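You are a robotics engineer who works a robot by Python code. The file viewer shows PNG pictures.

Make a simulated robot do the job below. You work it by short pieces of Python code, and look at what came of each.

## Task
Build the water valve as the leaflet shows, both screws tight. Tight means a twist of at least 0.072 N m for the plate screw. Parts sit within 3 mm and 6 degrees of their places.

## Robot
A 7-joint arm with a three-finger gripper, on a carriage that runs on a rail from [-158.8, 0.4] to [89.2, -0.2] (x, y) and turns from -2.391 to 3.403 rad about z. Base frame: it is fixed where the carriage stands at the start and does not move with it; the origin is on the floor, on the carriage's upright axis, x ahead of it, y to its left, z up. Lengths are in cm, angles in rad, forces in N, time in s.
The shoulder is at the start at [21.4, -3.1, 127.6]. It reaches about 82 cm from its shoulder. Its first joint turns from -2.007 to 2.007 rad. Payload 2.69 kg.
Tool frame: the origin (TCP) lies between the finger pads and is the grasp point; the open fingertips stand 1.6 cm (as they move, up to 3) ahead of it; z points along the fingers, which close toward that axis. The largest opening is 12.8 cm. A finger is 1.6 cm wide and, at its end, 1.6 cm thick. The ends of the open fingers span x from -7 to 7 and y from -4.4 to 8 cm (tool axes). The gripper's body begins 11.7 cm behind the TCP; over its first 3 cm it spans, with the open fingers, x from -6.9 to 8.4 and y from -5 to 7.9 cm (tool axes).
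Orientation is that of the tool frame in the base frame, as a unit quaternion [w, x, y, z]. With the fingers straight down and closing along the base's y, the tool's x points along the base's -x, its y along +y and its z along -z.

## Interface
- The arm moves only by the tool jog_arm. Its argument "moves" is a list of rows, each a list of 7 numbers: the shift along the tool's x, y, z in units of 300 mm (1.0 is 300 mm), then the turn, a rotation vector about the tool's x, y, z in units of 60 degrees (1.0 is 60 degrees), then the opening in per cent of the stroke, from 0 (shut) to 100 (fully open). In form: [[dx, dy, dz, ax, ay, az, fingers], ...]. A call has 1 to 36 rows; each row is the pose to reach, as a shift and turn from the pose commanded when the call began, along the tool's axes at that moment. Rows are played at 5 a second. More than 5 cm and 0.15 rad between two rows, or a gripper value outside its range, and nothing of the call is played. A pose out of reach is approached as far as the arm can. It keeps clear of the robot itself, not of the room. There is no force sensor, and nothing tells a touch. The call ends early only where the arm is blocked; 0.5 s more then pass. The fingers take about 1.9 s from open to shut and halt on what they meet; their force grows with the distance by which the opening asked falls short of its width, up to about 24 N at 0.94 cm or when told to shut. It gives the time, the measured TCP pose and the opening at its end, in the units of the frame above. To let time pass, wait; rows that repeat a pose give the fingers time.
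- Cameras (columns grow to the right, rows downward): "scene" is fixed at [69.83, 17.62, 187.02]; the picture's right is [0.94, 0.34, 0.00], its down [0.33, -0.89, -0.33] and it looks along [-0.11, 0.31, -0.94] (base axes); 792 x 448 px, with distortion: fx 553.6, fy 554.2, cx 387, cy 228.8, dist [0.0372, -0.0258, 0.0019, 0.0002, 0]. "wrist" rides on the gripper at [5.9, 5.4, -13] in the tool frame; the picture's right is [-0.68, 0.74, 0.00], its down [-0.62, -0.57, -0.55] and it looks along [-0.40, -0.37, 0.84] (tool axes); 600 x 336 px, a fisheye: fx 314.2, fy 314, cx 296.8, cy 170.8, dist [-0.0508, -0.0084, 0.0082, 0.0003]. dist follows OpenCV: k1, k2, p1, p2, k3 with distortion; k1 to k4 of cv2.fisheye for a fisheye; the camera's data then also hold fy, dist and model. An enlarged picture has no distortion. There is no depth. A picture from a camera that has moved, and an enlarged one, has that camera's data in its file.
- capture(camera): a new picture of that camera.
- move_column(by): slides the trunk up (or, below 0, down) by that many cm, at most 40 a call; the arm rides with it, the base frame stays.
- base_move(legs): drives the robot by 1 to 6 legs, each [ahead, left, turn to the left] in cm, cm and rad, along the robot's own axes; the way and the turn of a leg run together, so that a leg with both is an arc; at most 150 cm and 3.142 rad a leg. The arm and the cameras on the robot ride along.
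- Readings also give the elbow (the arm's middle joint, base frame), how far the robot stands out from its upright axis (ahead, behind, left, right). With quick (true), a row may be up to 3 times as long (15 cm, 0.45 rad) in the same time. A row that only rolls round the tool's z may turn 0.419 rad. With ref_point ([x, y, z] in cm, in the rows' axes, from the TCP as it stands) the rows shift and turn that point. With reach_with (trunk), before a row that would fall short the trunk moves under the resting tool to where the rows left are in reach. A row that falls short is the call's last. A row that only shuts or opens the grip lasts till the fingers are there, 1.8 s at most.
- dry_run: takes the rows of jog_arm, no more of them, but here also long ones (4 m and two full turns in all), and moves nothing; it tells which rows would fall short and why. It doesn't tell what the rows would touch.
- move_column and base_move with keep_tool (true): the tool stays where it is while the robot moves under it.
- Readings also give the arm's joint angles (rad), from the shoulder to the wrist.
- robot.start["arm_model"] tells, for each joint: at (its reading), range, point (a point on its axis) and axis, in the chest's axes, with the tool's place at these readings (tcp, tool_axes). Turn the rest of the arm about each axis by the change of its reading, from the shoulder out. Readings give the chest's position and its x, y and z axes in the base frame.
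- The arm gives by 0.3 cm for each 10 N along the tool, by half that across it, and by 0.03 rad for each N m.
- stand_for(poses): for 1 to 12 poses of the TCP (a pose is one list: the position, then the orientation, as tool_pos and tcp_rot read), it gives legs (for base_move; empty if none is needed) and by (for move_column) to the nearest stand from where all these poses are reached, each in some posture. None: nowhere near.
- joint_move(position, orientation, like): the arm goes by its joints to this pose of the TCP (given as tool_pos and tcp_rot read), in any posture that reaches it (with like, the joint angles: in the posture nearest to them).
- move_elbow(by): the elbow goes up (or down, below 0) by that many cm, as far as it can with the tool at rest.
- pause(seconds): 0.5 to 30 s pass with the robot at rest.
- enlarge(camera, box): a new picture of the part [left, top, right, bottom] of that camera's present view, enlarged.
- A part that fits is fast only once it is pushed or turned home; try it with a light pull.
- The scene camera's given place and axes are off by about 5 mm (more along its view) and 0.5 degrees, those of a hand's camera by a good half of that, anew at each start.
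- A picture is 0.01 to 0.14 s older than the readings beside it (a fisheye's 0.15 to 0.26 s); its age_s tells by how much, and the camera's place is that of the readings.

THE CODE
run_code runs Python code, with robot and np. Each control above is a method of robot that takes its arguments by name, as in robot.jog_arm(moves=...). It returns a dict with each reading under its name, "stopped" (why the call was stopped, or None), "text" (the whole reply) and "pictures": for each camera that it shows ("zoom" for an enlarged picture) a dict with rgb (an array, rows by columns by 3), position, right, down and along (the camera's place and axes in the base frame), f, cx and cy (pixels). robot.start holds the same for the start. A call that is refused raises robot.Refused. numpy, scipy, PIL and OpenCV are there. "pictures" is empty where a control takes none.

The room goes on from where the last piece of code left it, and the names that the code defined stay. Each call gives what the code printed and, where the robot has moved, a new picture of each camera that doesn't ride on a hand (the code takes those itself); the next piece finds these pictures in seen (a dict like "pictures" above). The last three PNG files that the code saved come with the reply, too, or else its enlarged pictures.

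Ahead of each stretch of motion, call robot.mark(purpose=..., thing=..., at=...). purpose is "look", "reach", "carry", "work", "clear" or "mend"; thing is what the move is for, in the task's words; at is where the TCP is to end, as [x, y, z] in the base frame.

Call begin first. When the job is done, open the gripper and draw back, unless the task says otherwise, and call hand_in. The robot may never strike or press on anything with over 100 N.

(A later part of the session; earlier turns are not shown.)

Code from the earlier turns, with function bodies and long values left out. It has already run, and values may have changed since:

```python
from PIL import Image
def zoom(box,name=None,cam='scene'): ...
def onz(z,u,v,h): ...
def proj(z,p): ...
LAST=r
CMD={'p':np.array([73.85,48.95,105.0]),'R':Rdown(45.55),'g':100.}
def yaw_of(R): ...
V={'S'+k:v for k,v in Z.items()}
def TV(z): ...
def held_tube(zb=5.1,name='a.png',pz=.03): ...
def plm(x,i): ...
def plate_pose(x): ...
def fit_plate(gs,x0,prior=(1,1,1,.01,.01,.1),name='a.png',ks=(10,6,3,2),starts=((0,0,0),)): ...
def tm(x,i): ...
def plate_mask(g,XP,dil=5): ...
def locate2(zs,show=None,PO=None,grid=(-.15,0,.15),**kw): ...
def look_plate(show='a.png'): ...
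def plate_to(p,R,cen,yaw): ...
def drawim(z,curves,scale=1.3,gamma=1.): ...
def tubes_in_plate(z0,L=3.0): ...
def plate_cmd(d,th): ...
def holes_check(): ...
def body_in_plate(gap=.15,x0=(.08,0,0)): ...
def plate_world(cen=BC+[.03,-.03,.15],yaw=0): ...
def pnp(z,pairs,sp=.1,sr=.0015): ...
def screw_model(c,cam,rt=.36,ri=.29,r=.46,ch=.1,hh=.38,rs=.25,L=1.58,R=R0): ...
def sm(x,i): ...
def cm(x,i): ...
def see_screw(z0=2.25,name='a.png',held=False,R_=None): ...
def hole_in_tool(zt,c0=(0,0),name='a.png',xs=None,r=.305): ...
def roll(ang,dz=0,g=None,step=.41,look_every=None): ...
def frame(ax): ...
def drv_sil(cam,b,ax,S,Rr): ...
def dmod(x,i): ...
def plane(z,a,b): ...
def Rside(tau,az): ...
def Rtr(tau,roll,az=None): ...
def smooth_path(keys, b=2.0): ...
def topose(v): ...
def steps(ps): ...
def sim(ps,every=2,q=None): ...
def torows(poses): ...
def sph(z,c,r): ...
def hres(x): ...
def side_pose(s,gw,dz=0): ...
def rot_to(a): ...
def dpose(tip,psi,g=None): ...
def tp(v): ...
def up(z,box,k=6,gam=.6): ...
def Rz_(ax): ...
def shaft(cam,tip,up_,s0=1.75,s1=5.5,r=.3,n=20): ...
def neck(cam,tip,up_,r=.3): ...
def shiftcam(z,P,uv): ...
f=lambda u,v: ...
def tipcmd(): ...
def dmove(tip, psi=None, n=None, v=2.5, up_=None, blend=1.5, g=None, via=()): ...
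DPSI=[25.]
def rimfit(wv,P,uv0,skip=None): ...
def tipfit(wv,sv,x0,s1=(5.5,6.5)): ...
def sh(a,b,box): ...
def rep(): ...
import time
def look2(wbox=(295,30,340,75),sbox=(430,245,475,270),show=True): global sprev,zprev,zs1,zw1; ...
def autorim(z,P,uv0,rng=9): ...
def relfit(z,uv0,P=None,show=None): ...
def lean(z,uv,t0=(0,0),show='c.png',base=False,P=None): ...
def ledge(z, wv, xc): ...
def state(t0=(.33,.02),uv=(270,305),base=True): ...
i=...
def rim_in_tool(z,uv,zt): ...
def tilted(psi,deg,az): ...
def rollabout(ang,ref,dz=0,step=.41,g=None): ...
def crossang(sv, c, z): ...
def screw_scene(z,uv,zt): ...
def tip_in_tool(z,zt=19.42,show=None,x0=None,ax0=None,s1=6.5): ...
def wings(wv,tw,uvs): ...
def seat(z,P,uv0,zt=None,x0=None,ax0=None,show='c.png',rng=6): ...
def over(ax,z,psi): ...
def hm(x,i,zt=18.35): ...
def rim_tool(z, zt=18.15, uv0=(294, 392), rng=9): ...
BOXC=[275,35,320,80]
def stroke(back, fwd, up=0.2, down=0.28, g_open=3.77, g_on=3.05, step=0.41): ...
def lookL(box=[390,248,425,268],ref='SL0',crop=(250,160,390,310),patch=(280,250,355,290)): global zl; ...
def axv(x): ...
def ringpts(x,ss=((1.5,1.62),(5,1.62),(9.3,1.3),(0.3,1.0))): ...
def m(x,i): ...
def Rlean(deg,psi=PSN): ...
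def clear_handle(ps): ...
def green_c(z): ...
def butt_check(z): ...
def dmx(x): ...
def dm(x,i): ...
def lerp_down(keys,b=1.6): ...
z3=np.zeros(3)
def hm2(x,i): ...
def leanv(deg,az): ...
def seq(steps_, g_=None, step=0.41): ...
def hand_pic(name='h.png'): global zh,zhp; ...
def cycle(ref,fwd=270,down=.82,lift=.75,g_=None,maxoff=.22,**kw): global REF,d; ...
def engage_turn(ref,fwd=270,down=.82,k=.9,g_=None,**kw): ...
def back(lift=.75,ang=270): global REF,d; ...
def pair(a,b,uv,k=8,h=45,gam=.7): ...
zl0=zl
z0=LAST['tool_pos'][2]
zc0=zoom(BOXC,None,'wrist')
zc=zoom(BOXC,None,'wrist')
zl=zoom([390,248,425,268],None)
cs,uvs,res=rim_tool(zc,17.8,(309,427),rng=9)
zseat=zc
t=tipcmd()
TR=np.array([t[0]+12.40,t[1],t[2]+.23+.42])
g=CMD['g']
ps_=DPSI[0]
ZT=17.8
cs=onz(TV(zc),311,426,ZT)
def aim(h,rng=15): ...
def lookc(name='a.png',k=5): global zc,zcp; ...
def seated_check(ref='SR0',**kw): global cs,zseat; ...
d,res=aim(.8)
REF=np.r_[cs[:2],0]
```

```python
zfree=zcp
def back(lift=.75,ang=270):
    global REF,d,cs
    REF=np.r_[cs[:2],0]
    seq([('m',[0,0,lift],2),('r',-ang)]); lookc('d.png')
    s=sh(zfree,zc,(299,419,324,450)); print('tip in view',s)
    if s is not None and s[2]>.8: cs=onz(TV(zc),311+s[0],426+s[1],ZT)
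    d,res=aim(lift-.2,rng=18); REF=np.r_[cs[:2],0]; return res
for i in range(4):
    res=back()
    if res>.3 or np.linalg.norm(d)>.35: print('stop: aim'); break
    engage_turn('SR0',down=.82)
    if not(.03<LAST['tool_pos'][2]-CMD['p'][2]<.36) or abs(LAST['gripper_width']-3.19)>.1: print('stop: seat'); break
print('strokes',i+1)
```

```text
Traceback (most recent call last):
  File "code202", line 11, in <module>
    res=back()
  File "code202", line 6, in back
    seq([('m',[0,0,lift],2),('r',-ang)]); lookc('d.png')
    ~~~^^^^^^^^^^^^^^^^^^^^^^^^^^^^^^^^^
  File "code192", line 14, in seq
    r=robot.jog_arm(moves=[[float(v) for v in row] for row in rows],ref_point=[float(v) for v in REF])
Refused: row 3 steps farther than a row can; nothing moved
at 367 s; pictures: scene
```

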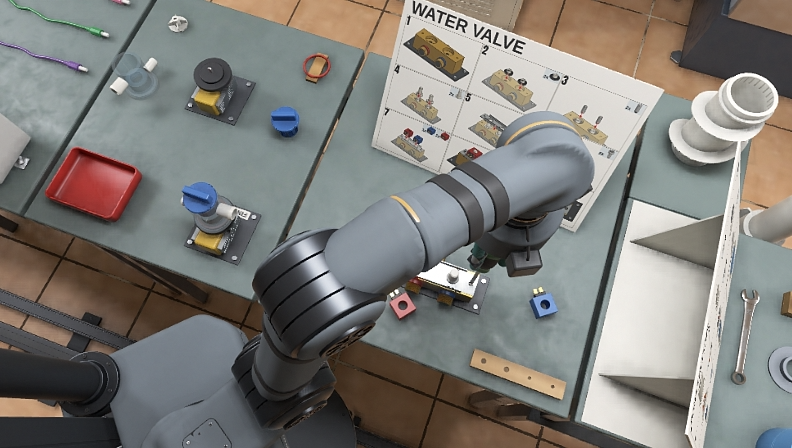

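```python
def clampref(c): 
    v=np.array(c[:2]); return np.r_[v*min(1,.48/np.linalg.norm(v)),0]
def back(lift=.75,ang=270):
    global REF,d,cs
    REF=clampref(cs)
    seq([('m',[0,0,lift],2),('r',-ang)]); lookc('d.png')
    s=sh(zfree,zc,(299,419,324,450)); print('tip in view',s)
    if s is not None and s[2]>.8: cs=onz(TV(zc),311+s[0],426+s[1],ZT)
    d,res=aim(lift-.2,rng=18); REF=clampref(cs); return res
for i in range(4):
    res=back()
    if res>.3 or np.linalg.norm(d)>.35: print('stop: aim'); break
    engage_turn('SR0',down=.82)
    if not(.03<LAST['tool_pos'][2]-CMD['p'][2]<.36) or abs(LAST['gripper_width']-3.19)>.1: print('stop: seat'); break
print('strokes',i+1)
```

```text
t 369.8 pos [ 75.42  42.88 112.23] meas-cmd [-0.03  0.16 -0.1 ] rot [-0.002 -0.002  0.004] yaw 177.9 gw 3.19 q [ 0.3  -0.65  0.26  1.44 -0.53  1.73 -2.49]  
tip in view [6.23 5.6  0.84]
aim [ 0.114 -0.091  0.   ] [315.8 409.8] res 0.17
t 373.4 pos [ 75.17  43.28 111.72] meas-cmd [-0.04  0.05  0.21] rot [-0.001 -0.001 -0.005] yaw -92.6 gw 3.19 q [-0.22  0.1   0.19  1.58 -0.49  1.64  2.04]  
seated [-0.559 -0.104 17.8  ] [318.  429.7] 0.12
head shift [-0.27  1.9   0.73]
t 376.6 pos [ 75.56  42.77 112.11] meas-cmd [-0.01  0.12 -0.15] rot [-0.002 -0.002 -0.004] yaw 177.5 gw 3.19 q [ 0.32 -0.66  0.27  1.44 -0.53  1.72 -2.48]  
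tip in view [3.76 4.98 0.84]
aim [-0.138 -0.037  0.   ] [323.3 425.2] res 0.2
t 380.3 pos [ 75.17  43.33 111.53] meas-cmd [0.03 0.11 0.09] rot [-0.    -0.003  0.003] yaw -92.1 gw 3.19 q [-0.22  0.09  0.19  1.58 -0.49  1.64  2.04]  
seated [-0.557 -0.123 17.8  ] [316.9 430.5] 0.13
head shift [-0.46  2.51  0.68]
t 383.6 pos [ 75.56  42.68 112.08] meas-cmd [ 0.08  0.05 -0.11] rot [-0.    -0.002 -0.002] yaw 177.6 gw 3.19 q [ 0.33 -0.68  0.27  1.44 -0.53  1.72 -2.48]  
tip in view [4.52 3.45 0.9 ]
aim [-0.064 -0.046  0.   ] [320.7 419.4] res 0.27
t 387.3 pos [ 75.08  43.28 111.55] meas-cmd [-0.01  0.1   0.18] rot [ 0.003 -0.003 -0.002] yaw -92.4 gw 3.19 q [-0.19  0.06  0.18  1.59 -0.49  1.63  2.06]  
seated [-0.538 -0.11  17.8  ] [316.6 428.8] 0.12
head shift [-0.04  3.04  0.65]
t 390.6 pos [ 75.43  42.85 111.99] meas-cmd [-0.01  0.25 -0.13] rot [-0.004 -0.002 -0.004] yaw 177.5 gw 3.19 q [ 0.33 -0.68  0.27  1.45 -0.53  1.72 -2.47]  
tip in view [4.8  2.04 0.85]
aim [0.07  0.002 0.   ] [311.8 413.5] res 0.17
t 394.3 pos [ 75.07  43.24 111.53] meas-cmd [-0.09  0.05  0.23] rot [ 0.004 -0.001 -0.002] yaw -92.4 gw 3.19 q [-0.18  0.04  0.18  1.59 -0.48  1.63  2.06]  
seated [-0.56  -0.091 17.8  ] [318.8 429.1] 0.14
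head shift [0.32 3.38 0.57]
strokes 4
at 394 s; pictures: scene, a.png, b.png, c.png
```

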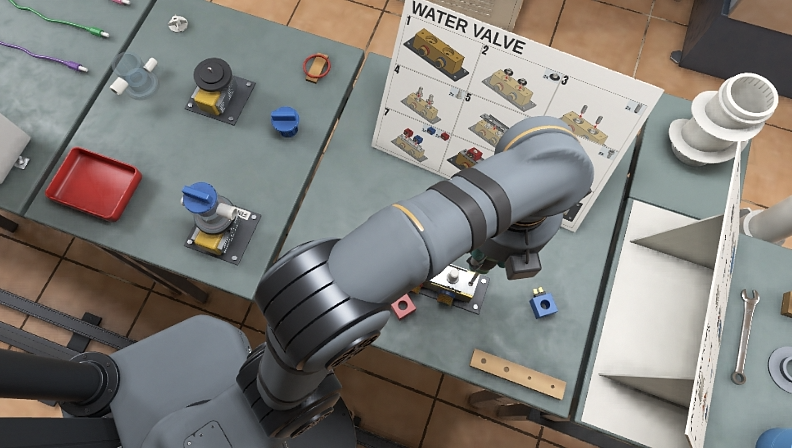

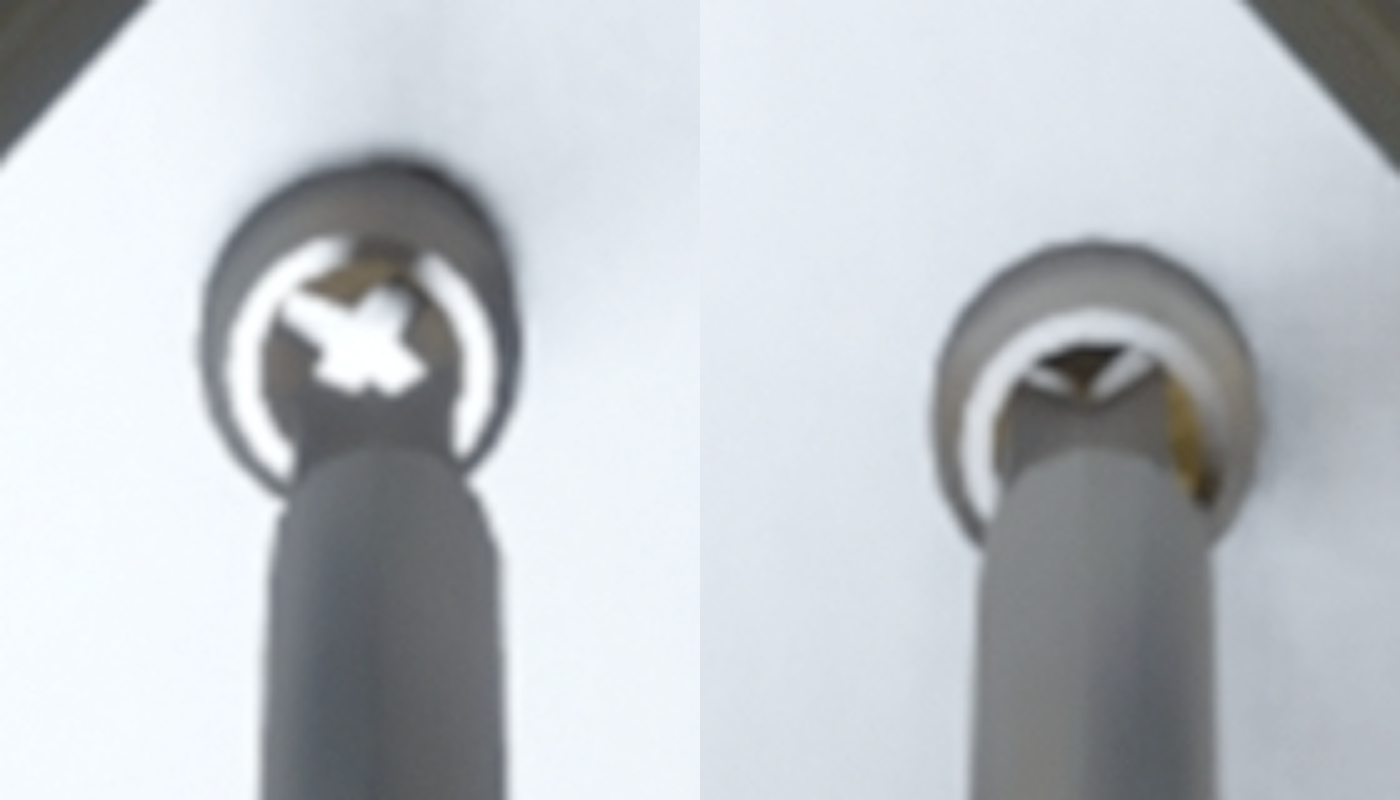

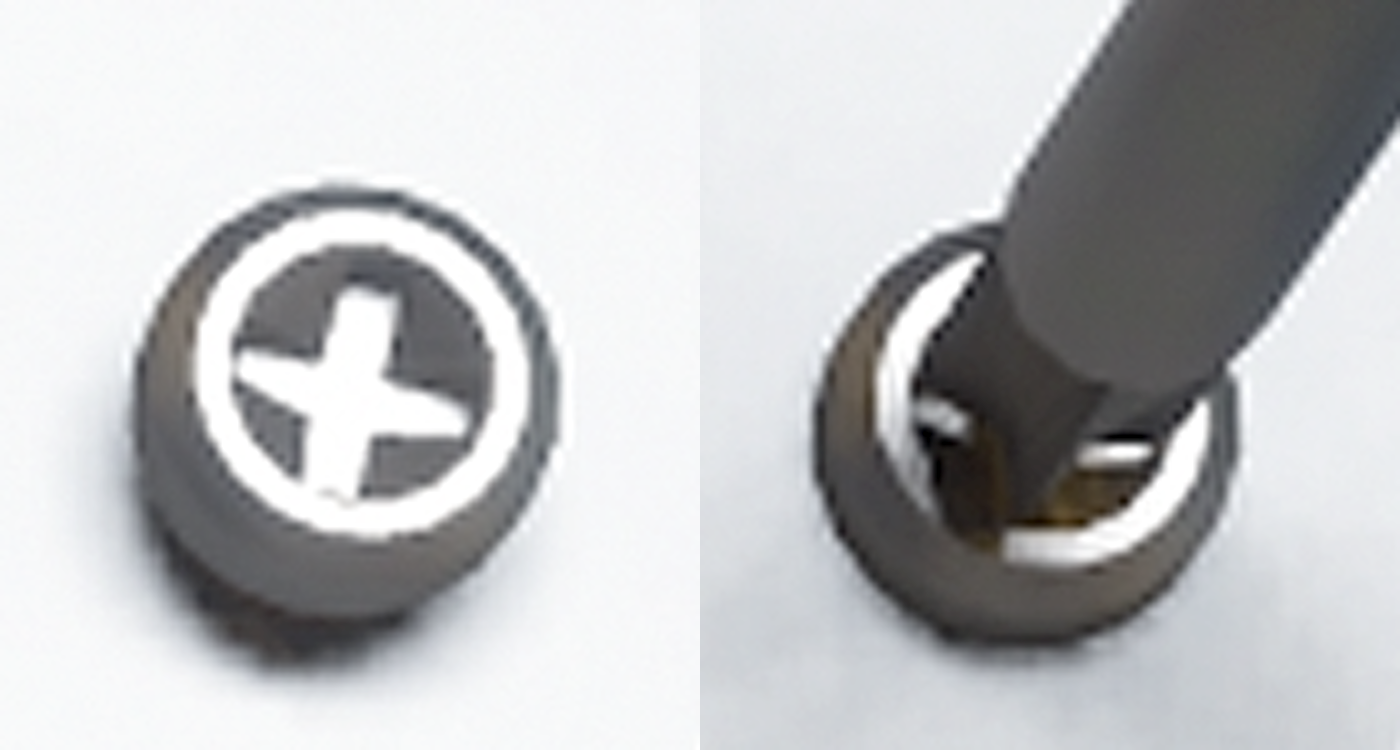

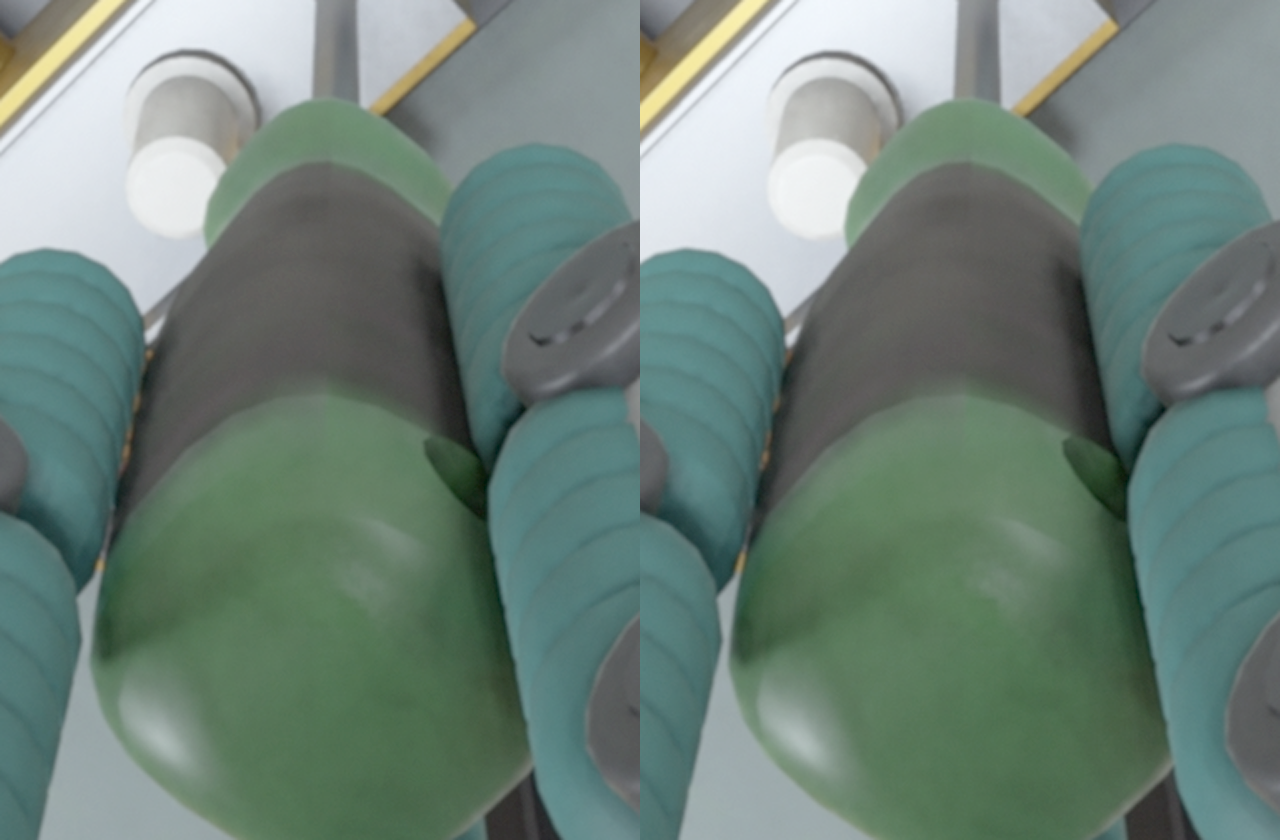

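```python
res=back()
if res<.3 and np.linalg.norm(d)<.35:
    seq([('m',np.r_[d[:2]*.9,-.18],1),('m',[0,0,-.7],3),('r',90),('r',55,.15)]); seated_check('SR0'); Image.fromarray(hand_pic()).save('c.png')
```

```text
t 397.7 pos [ 75.54  42.89 112.04] meas-cmd [ 0.01  0.27 -0.01] rot [-0.002 -0.002 -0.002] yaw 177.6 gw 3.19 q [ 0.35 -0.71  0.28  1.43 -0.53  1.72 -2.48]  
tip in view [7.54 2.68 0.92]
aim [-0.009 -0.034  0.   ] [320.3 416.3] res 0.24
t 401.0 pos [ 74.55  42.64 111.51] meas-cmd [-0.06  0.14  0.34] rot [0.    0.    0.001] yaw 32.8 gw 3.19 q [ 0.15 -0.45  0.19  1.58 -0.49  1.64  0.04]  
seated [-0.578 -0.058 17.8  ] [321.5 428.4] 0.19
head shift [1.08 1.87 0.55]
at 401 s; pictures: scene, a.png, b.png, c.png
```

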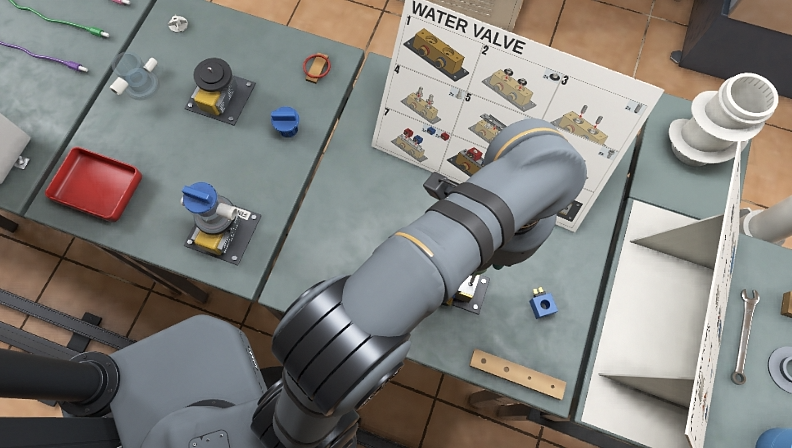

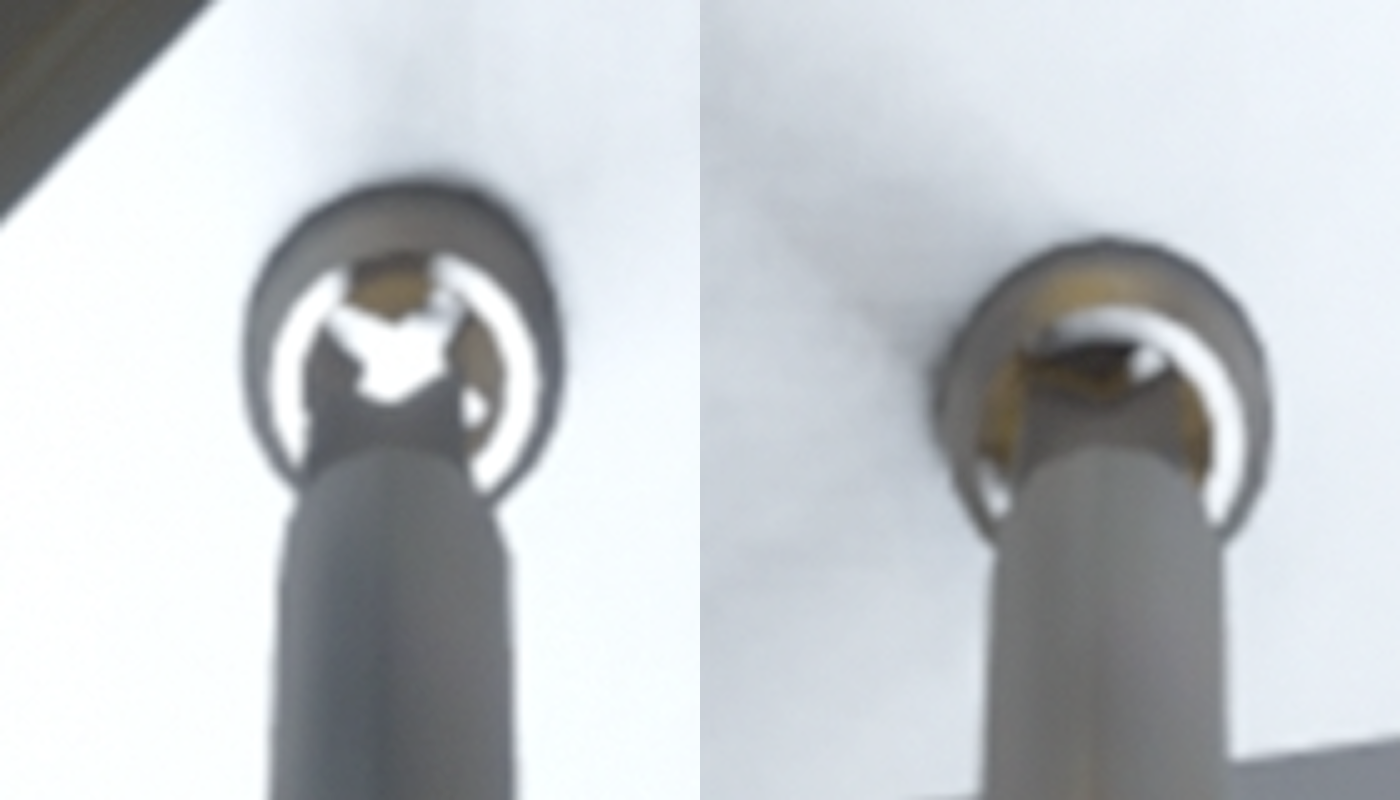

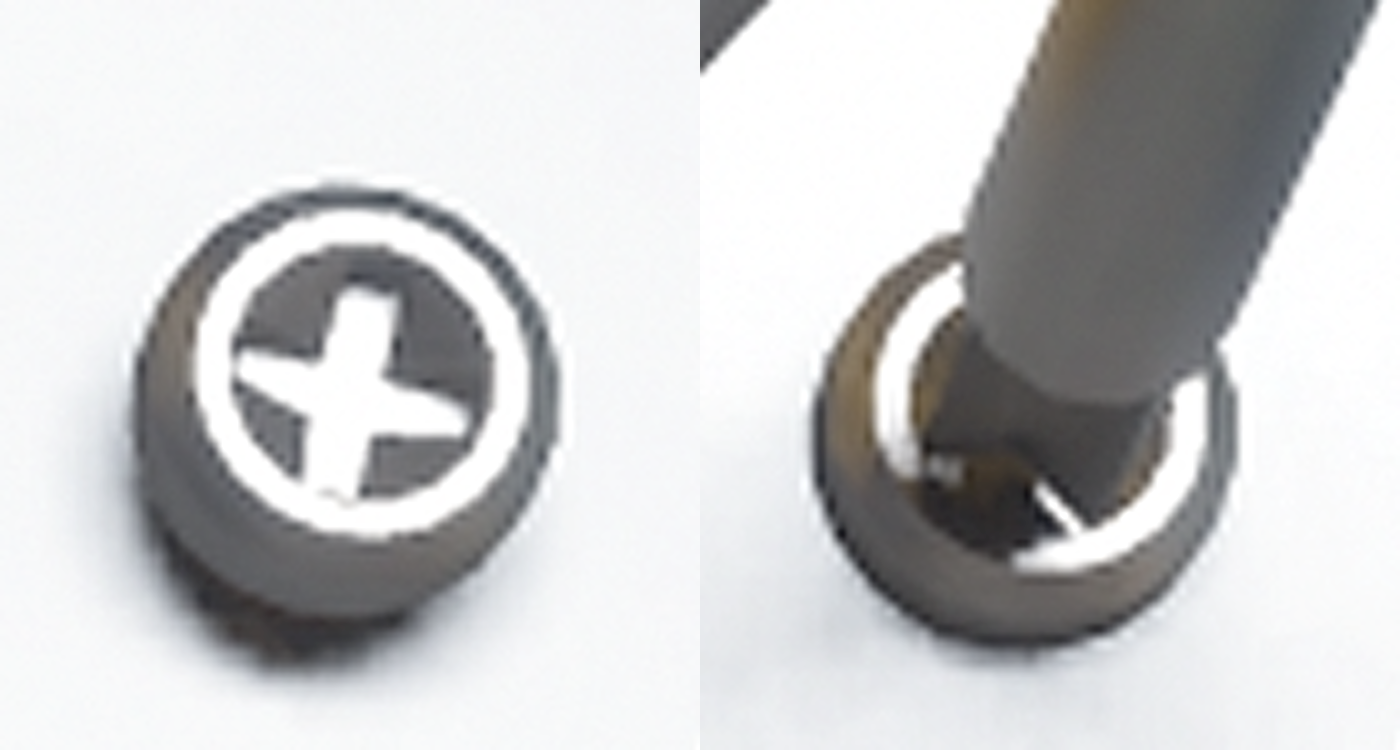

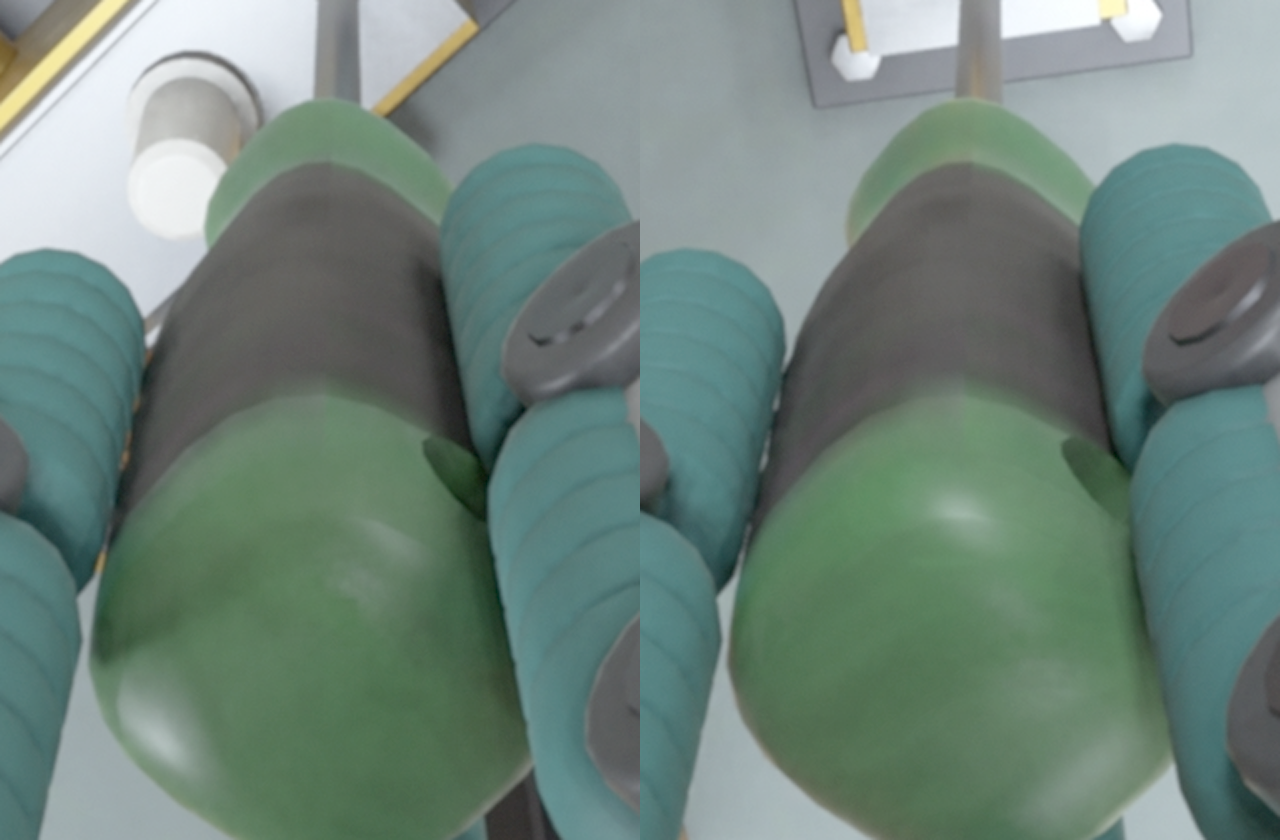

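```python
REF=clampref(cs)
seq([('r',60,.15)]); seated_check('SR0'); Image.fromarray(hand_pic()).save('c.png')
```

```text
t 403.0 pos [ 74.52  43.02 111.32] meas-cmd [-0.12  0.04  0.15] rot [ 0.004 -0.001  0.004] yaw -27.1 gw 3.19 q [ 0.01 -0.25  0.18  1.6  -0.48  1.62  1.03]  
seated [-0.58  -0.061 17.8  ] [321.4 428.6] 0.1
head shift [-1.35  4.95  0.53]
at 403 s; pictures: scene, a.png, b.png, c.png
```

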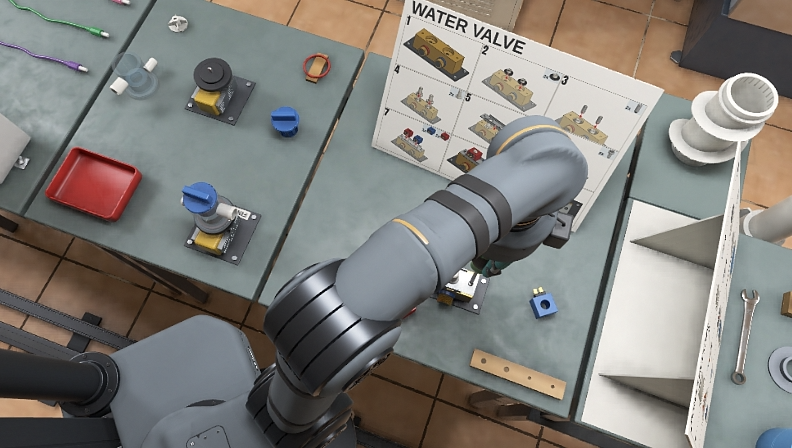

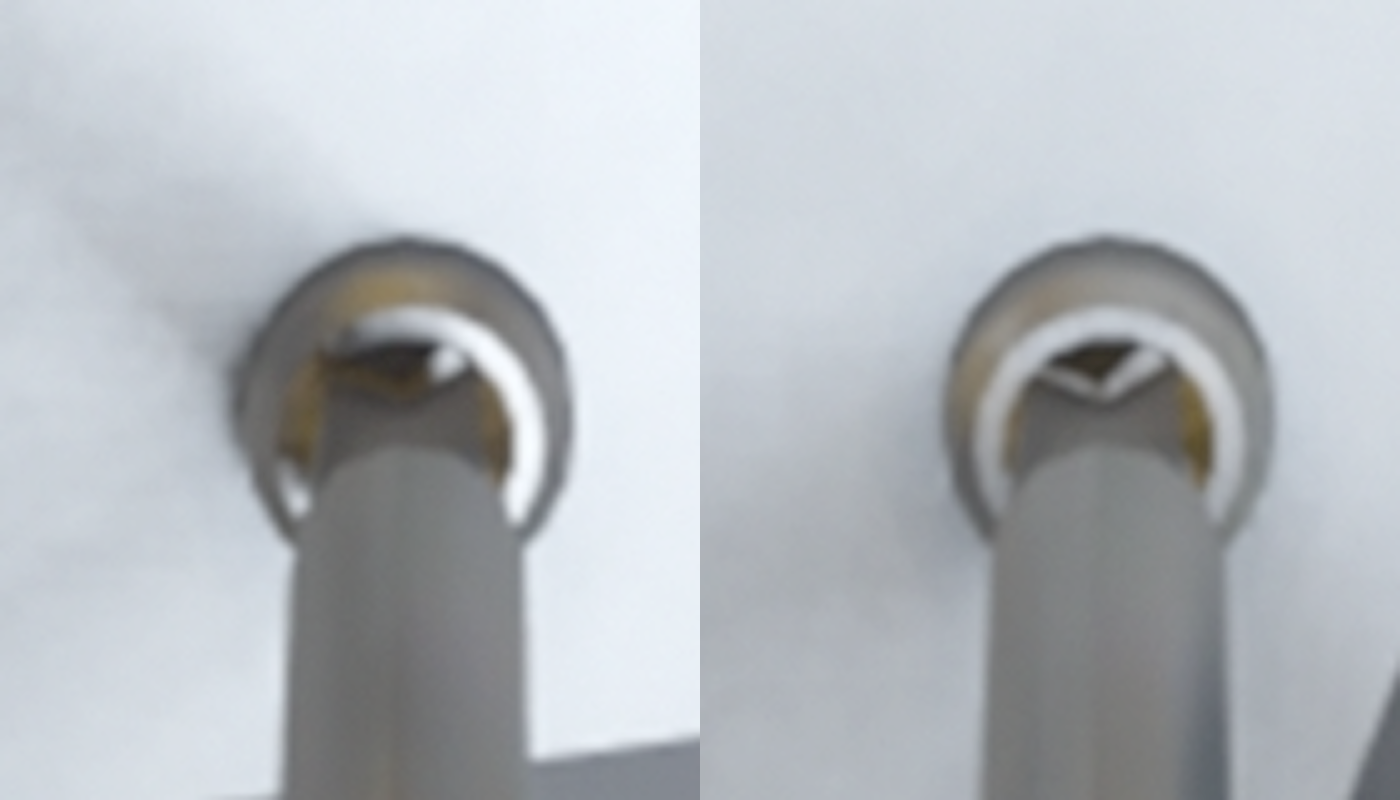

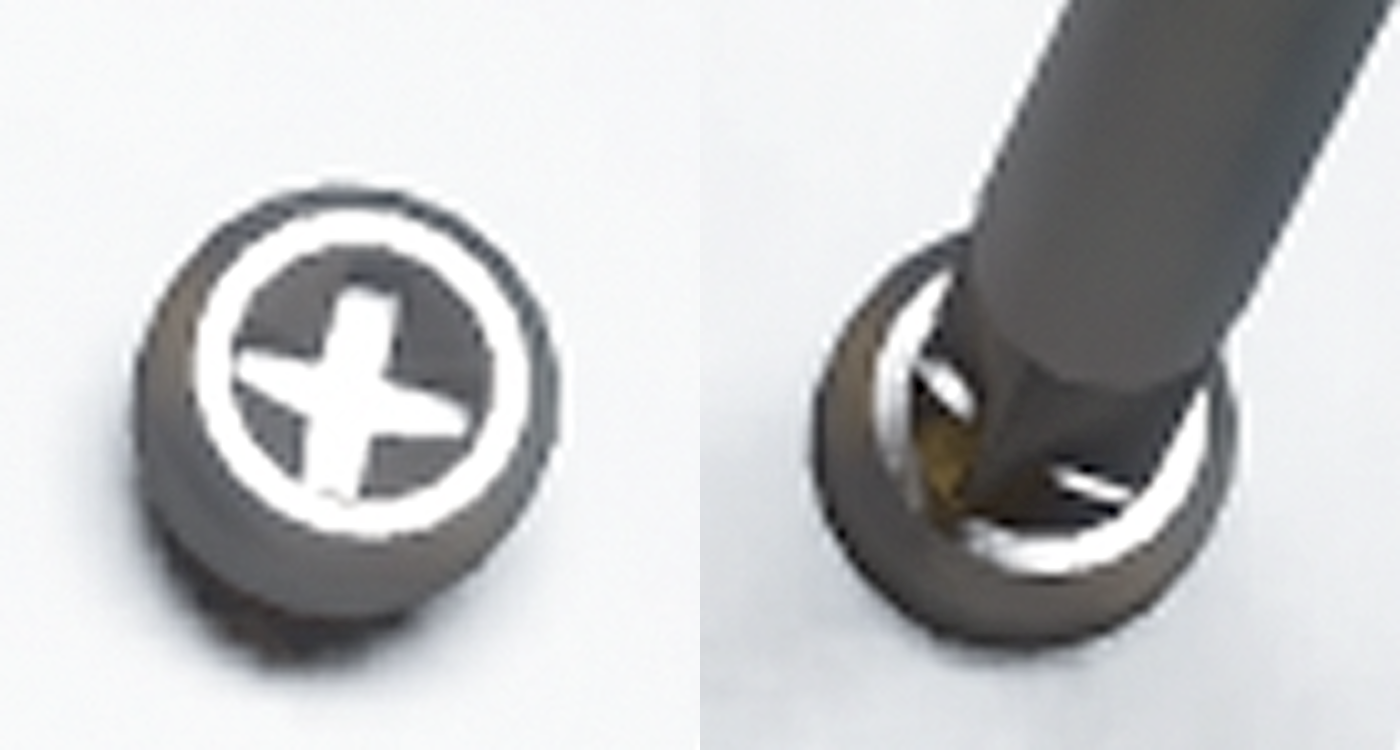

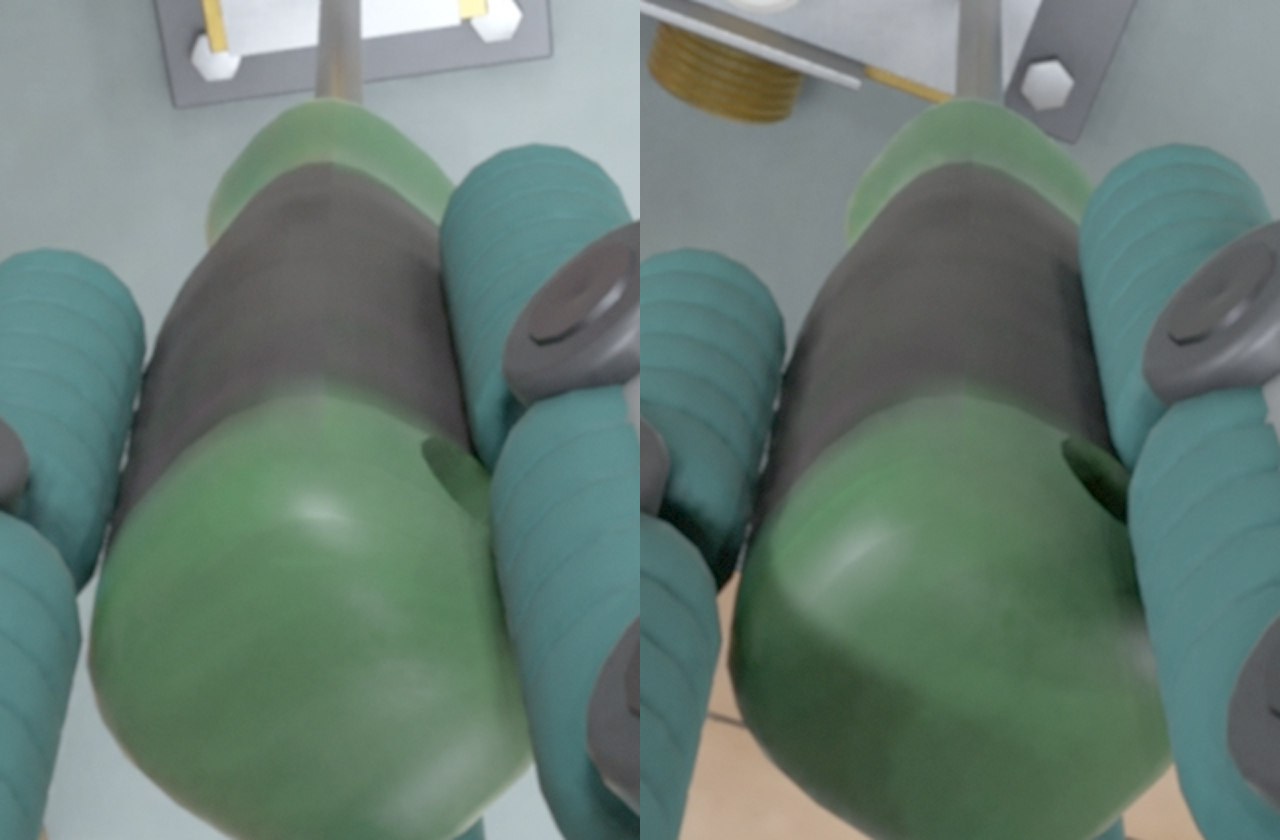

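```python
seq([('m',[0,0,-.06],1),('r',75,.15)]); seated_check('SR0'); Image.fromarray(hand_pic()).save('c.png'); print(LAST["joints allow a turn about the tool's z of"])
```

```text
t 405.3 pos [ 75.1   43.28 111.43] meas-cmd [-0.09  0.11  0.32] rot [-0.    -0.003  0.019] yaw -101.2 gw 3.19 q [-0.17  0.03  0.19  1.58 -0.49  1.63  2.22]  
seated [-0.586 -0.078 17.8  ] [320.7 429.9] 0.15
head shift [-0.19  4.08  0.54]
[0.873, -5.411]
at 405 s; pictures: scene, a.png, b.png, c.png
```

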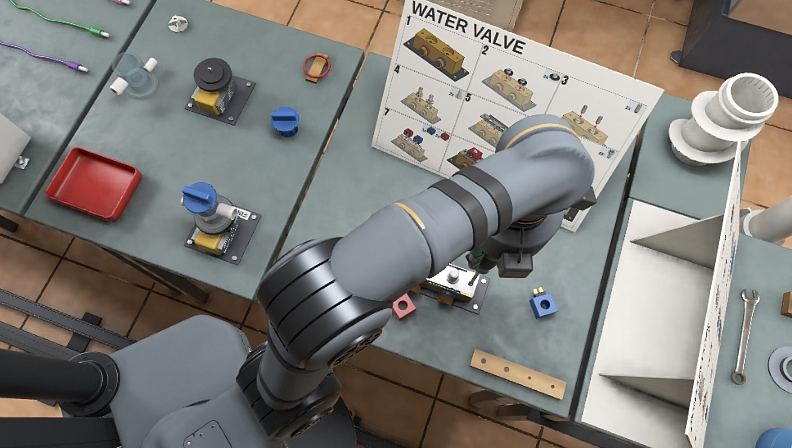

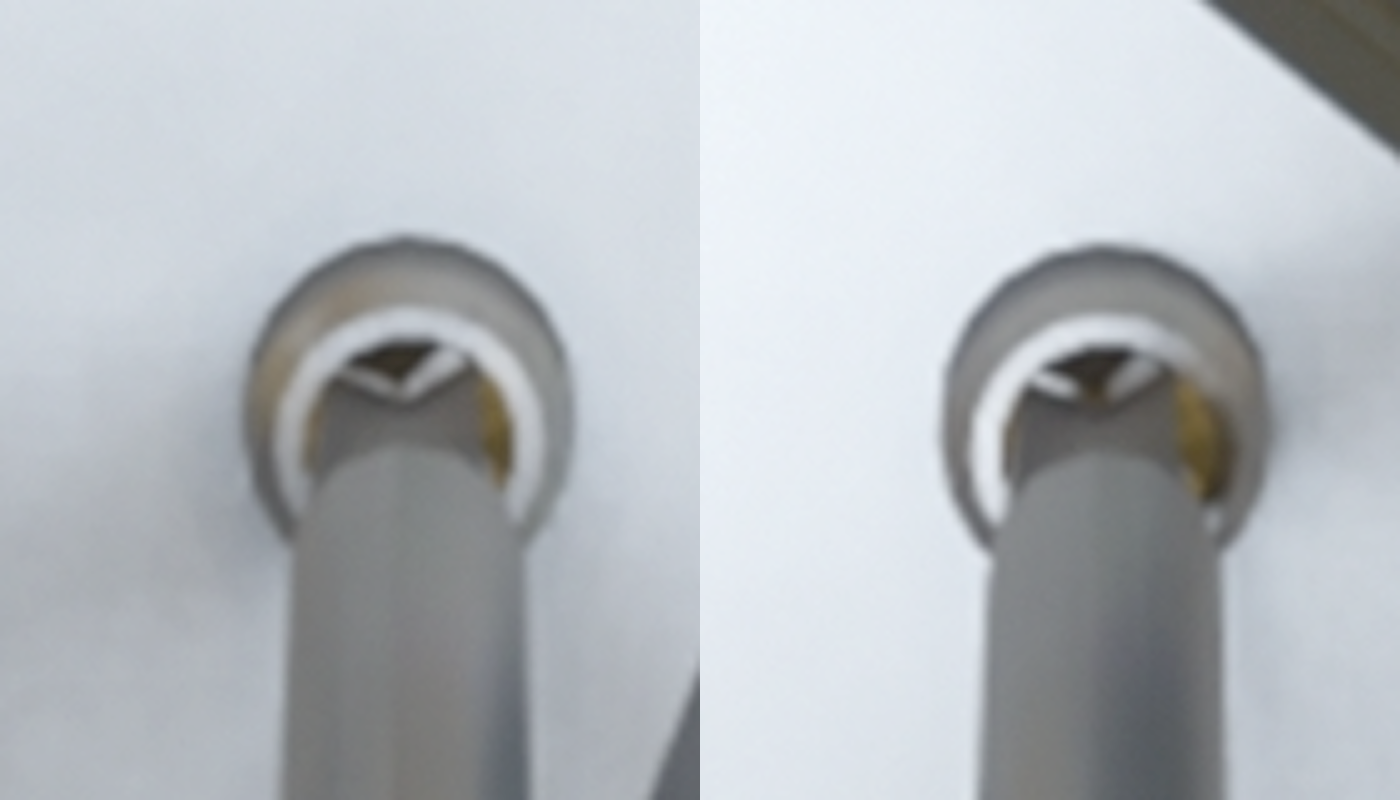

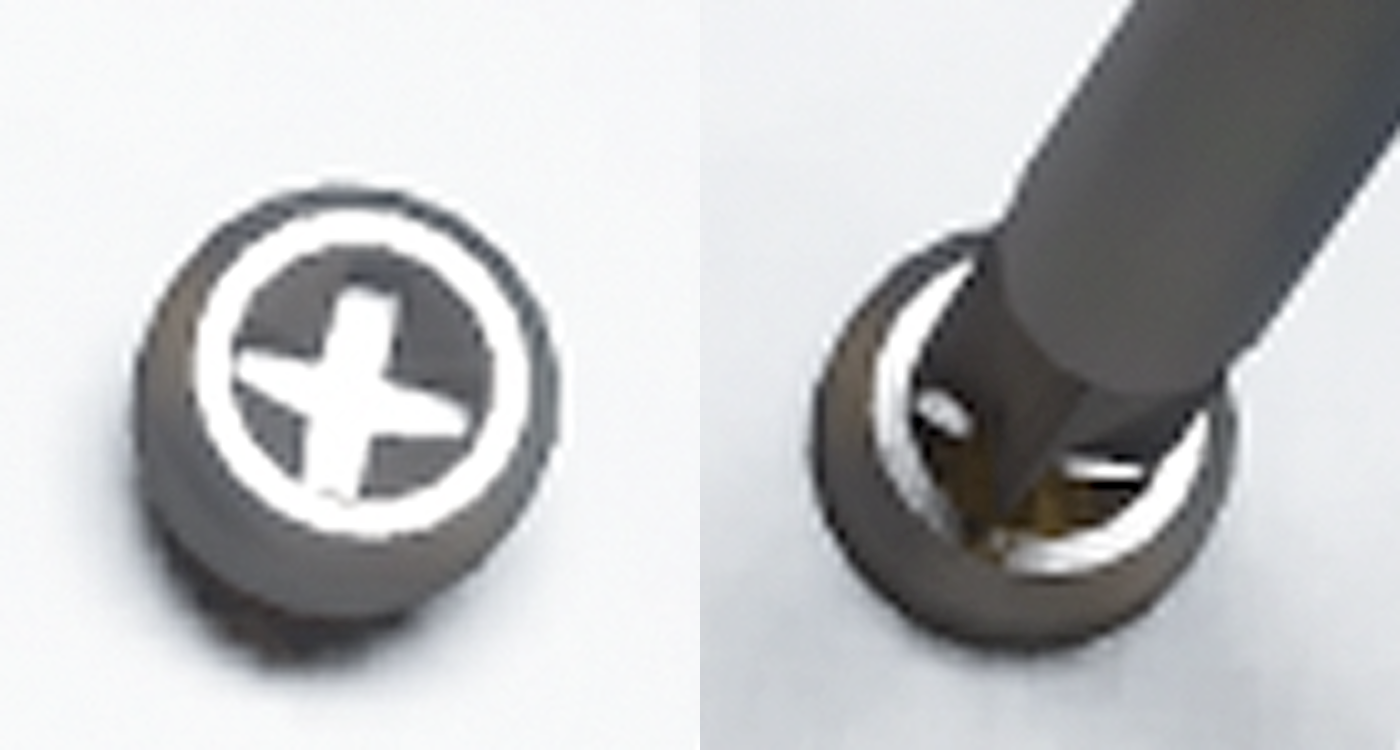

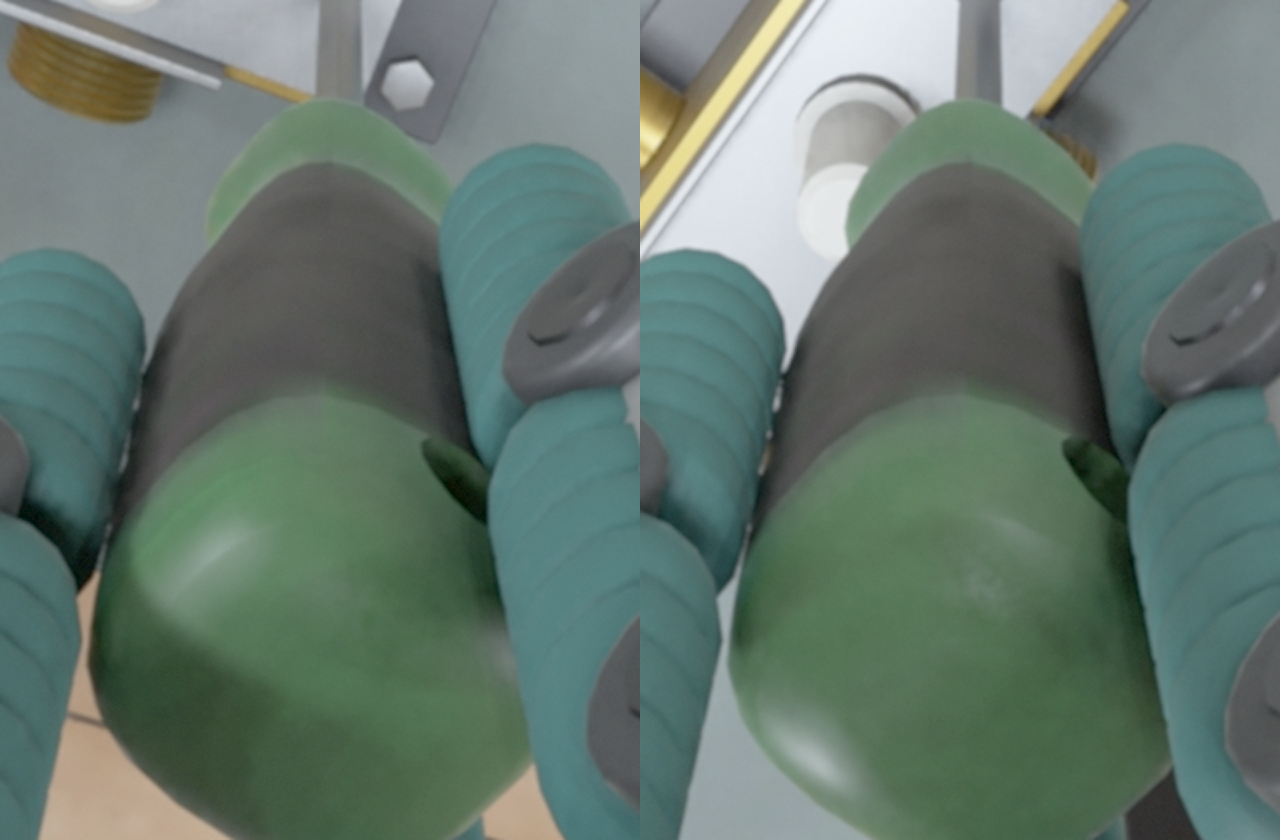

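```python
zl0=zl; zc0=zc
seq([('r',12,.06)]); time.sleep(.6)
zc=zoom(BOXC,None,'wrist'); zl=zoom([452,272,487,292],None)
Image.fromarray(np.vstack([pair(zc0,zc,(320,430)),pair(zl0,zl,(416,242))])).save('a.png'); Image.fromarray(hand_pic()).save('c.png')
```

```text
t 406.5 pos [ 75.22  43.46 111.38] meas-cmd [-0.06  0.33  0.27] rot [-0.001 -0.006  0.015] yaw -113.4 gw 3.25 q [-0.21  0.08  0.19  1.58 -0.49  1.63  2.42]
at 407 s; pictures: scene, a.png, c.png
```

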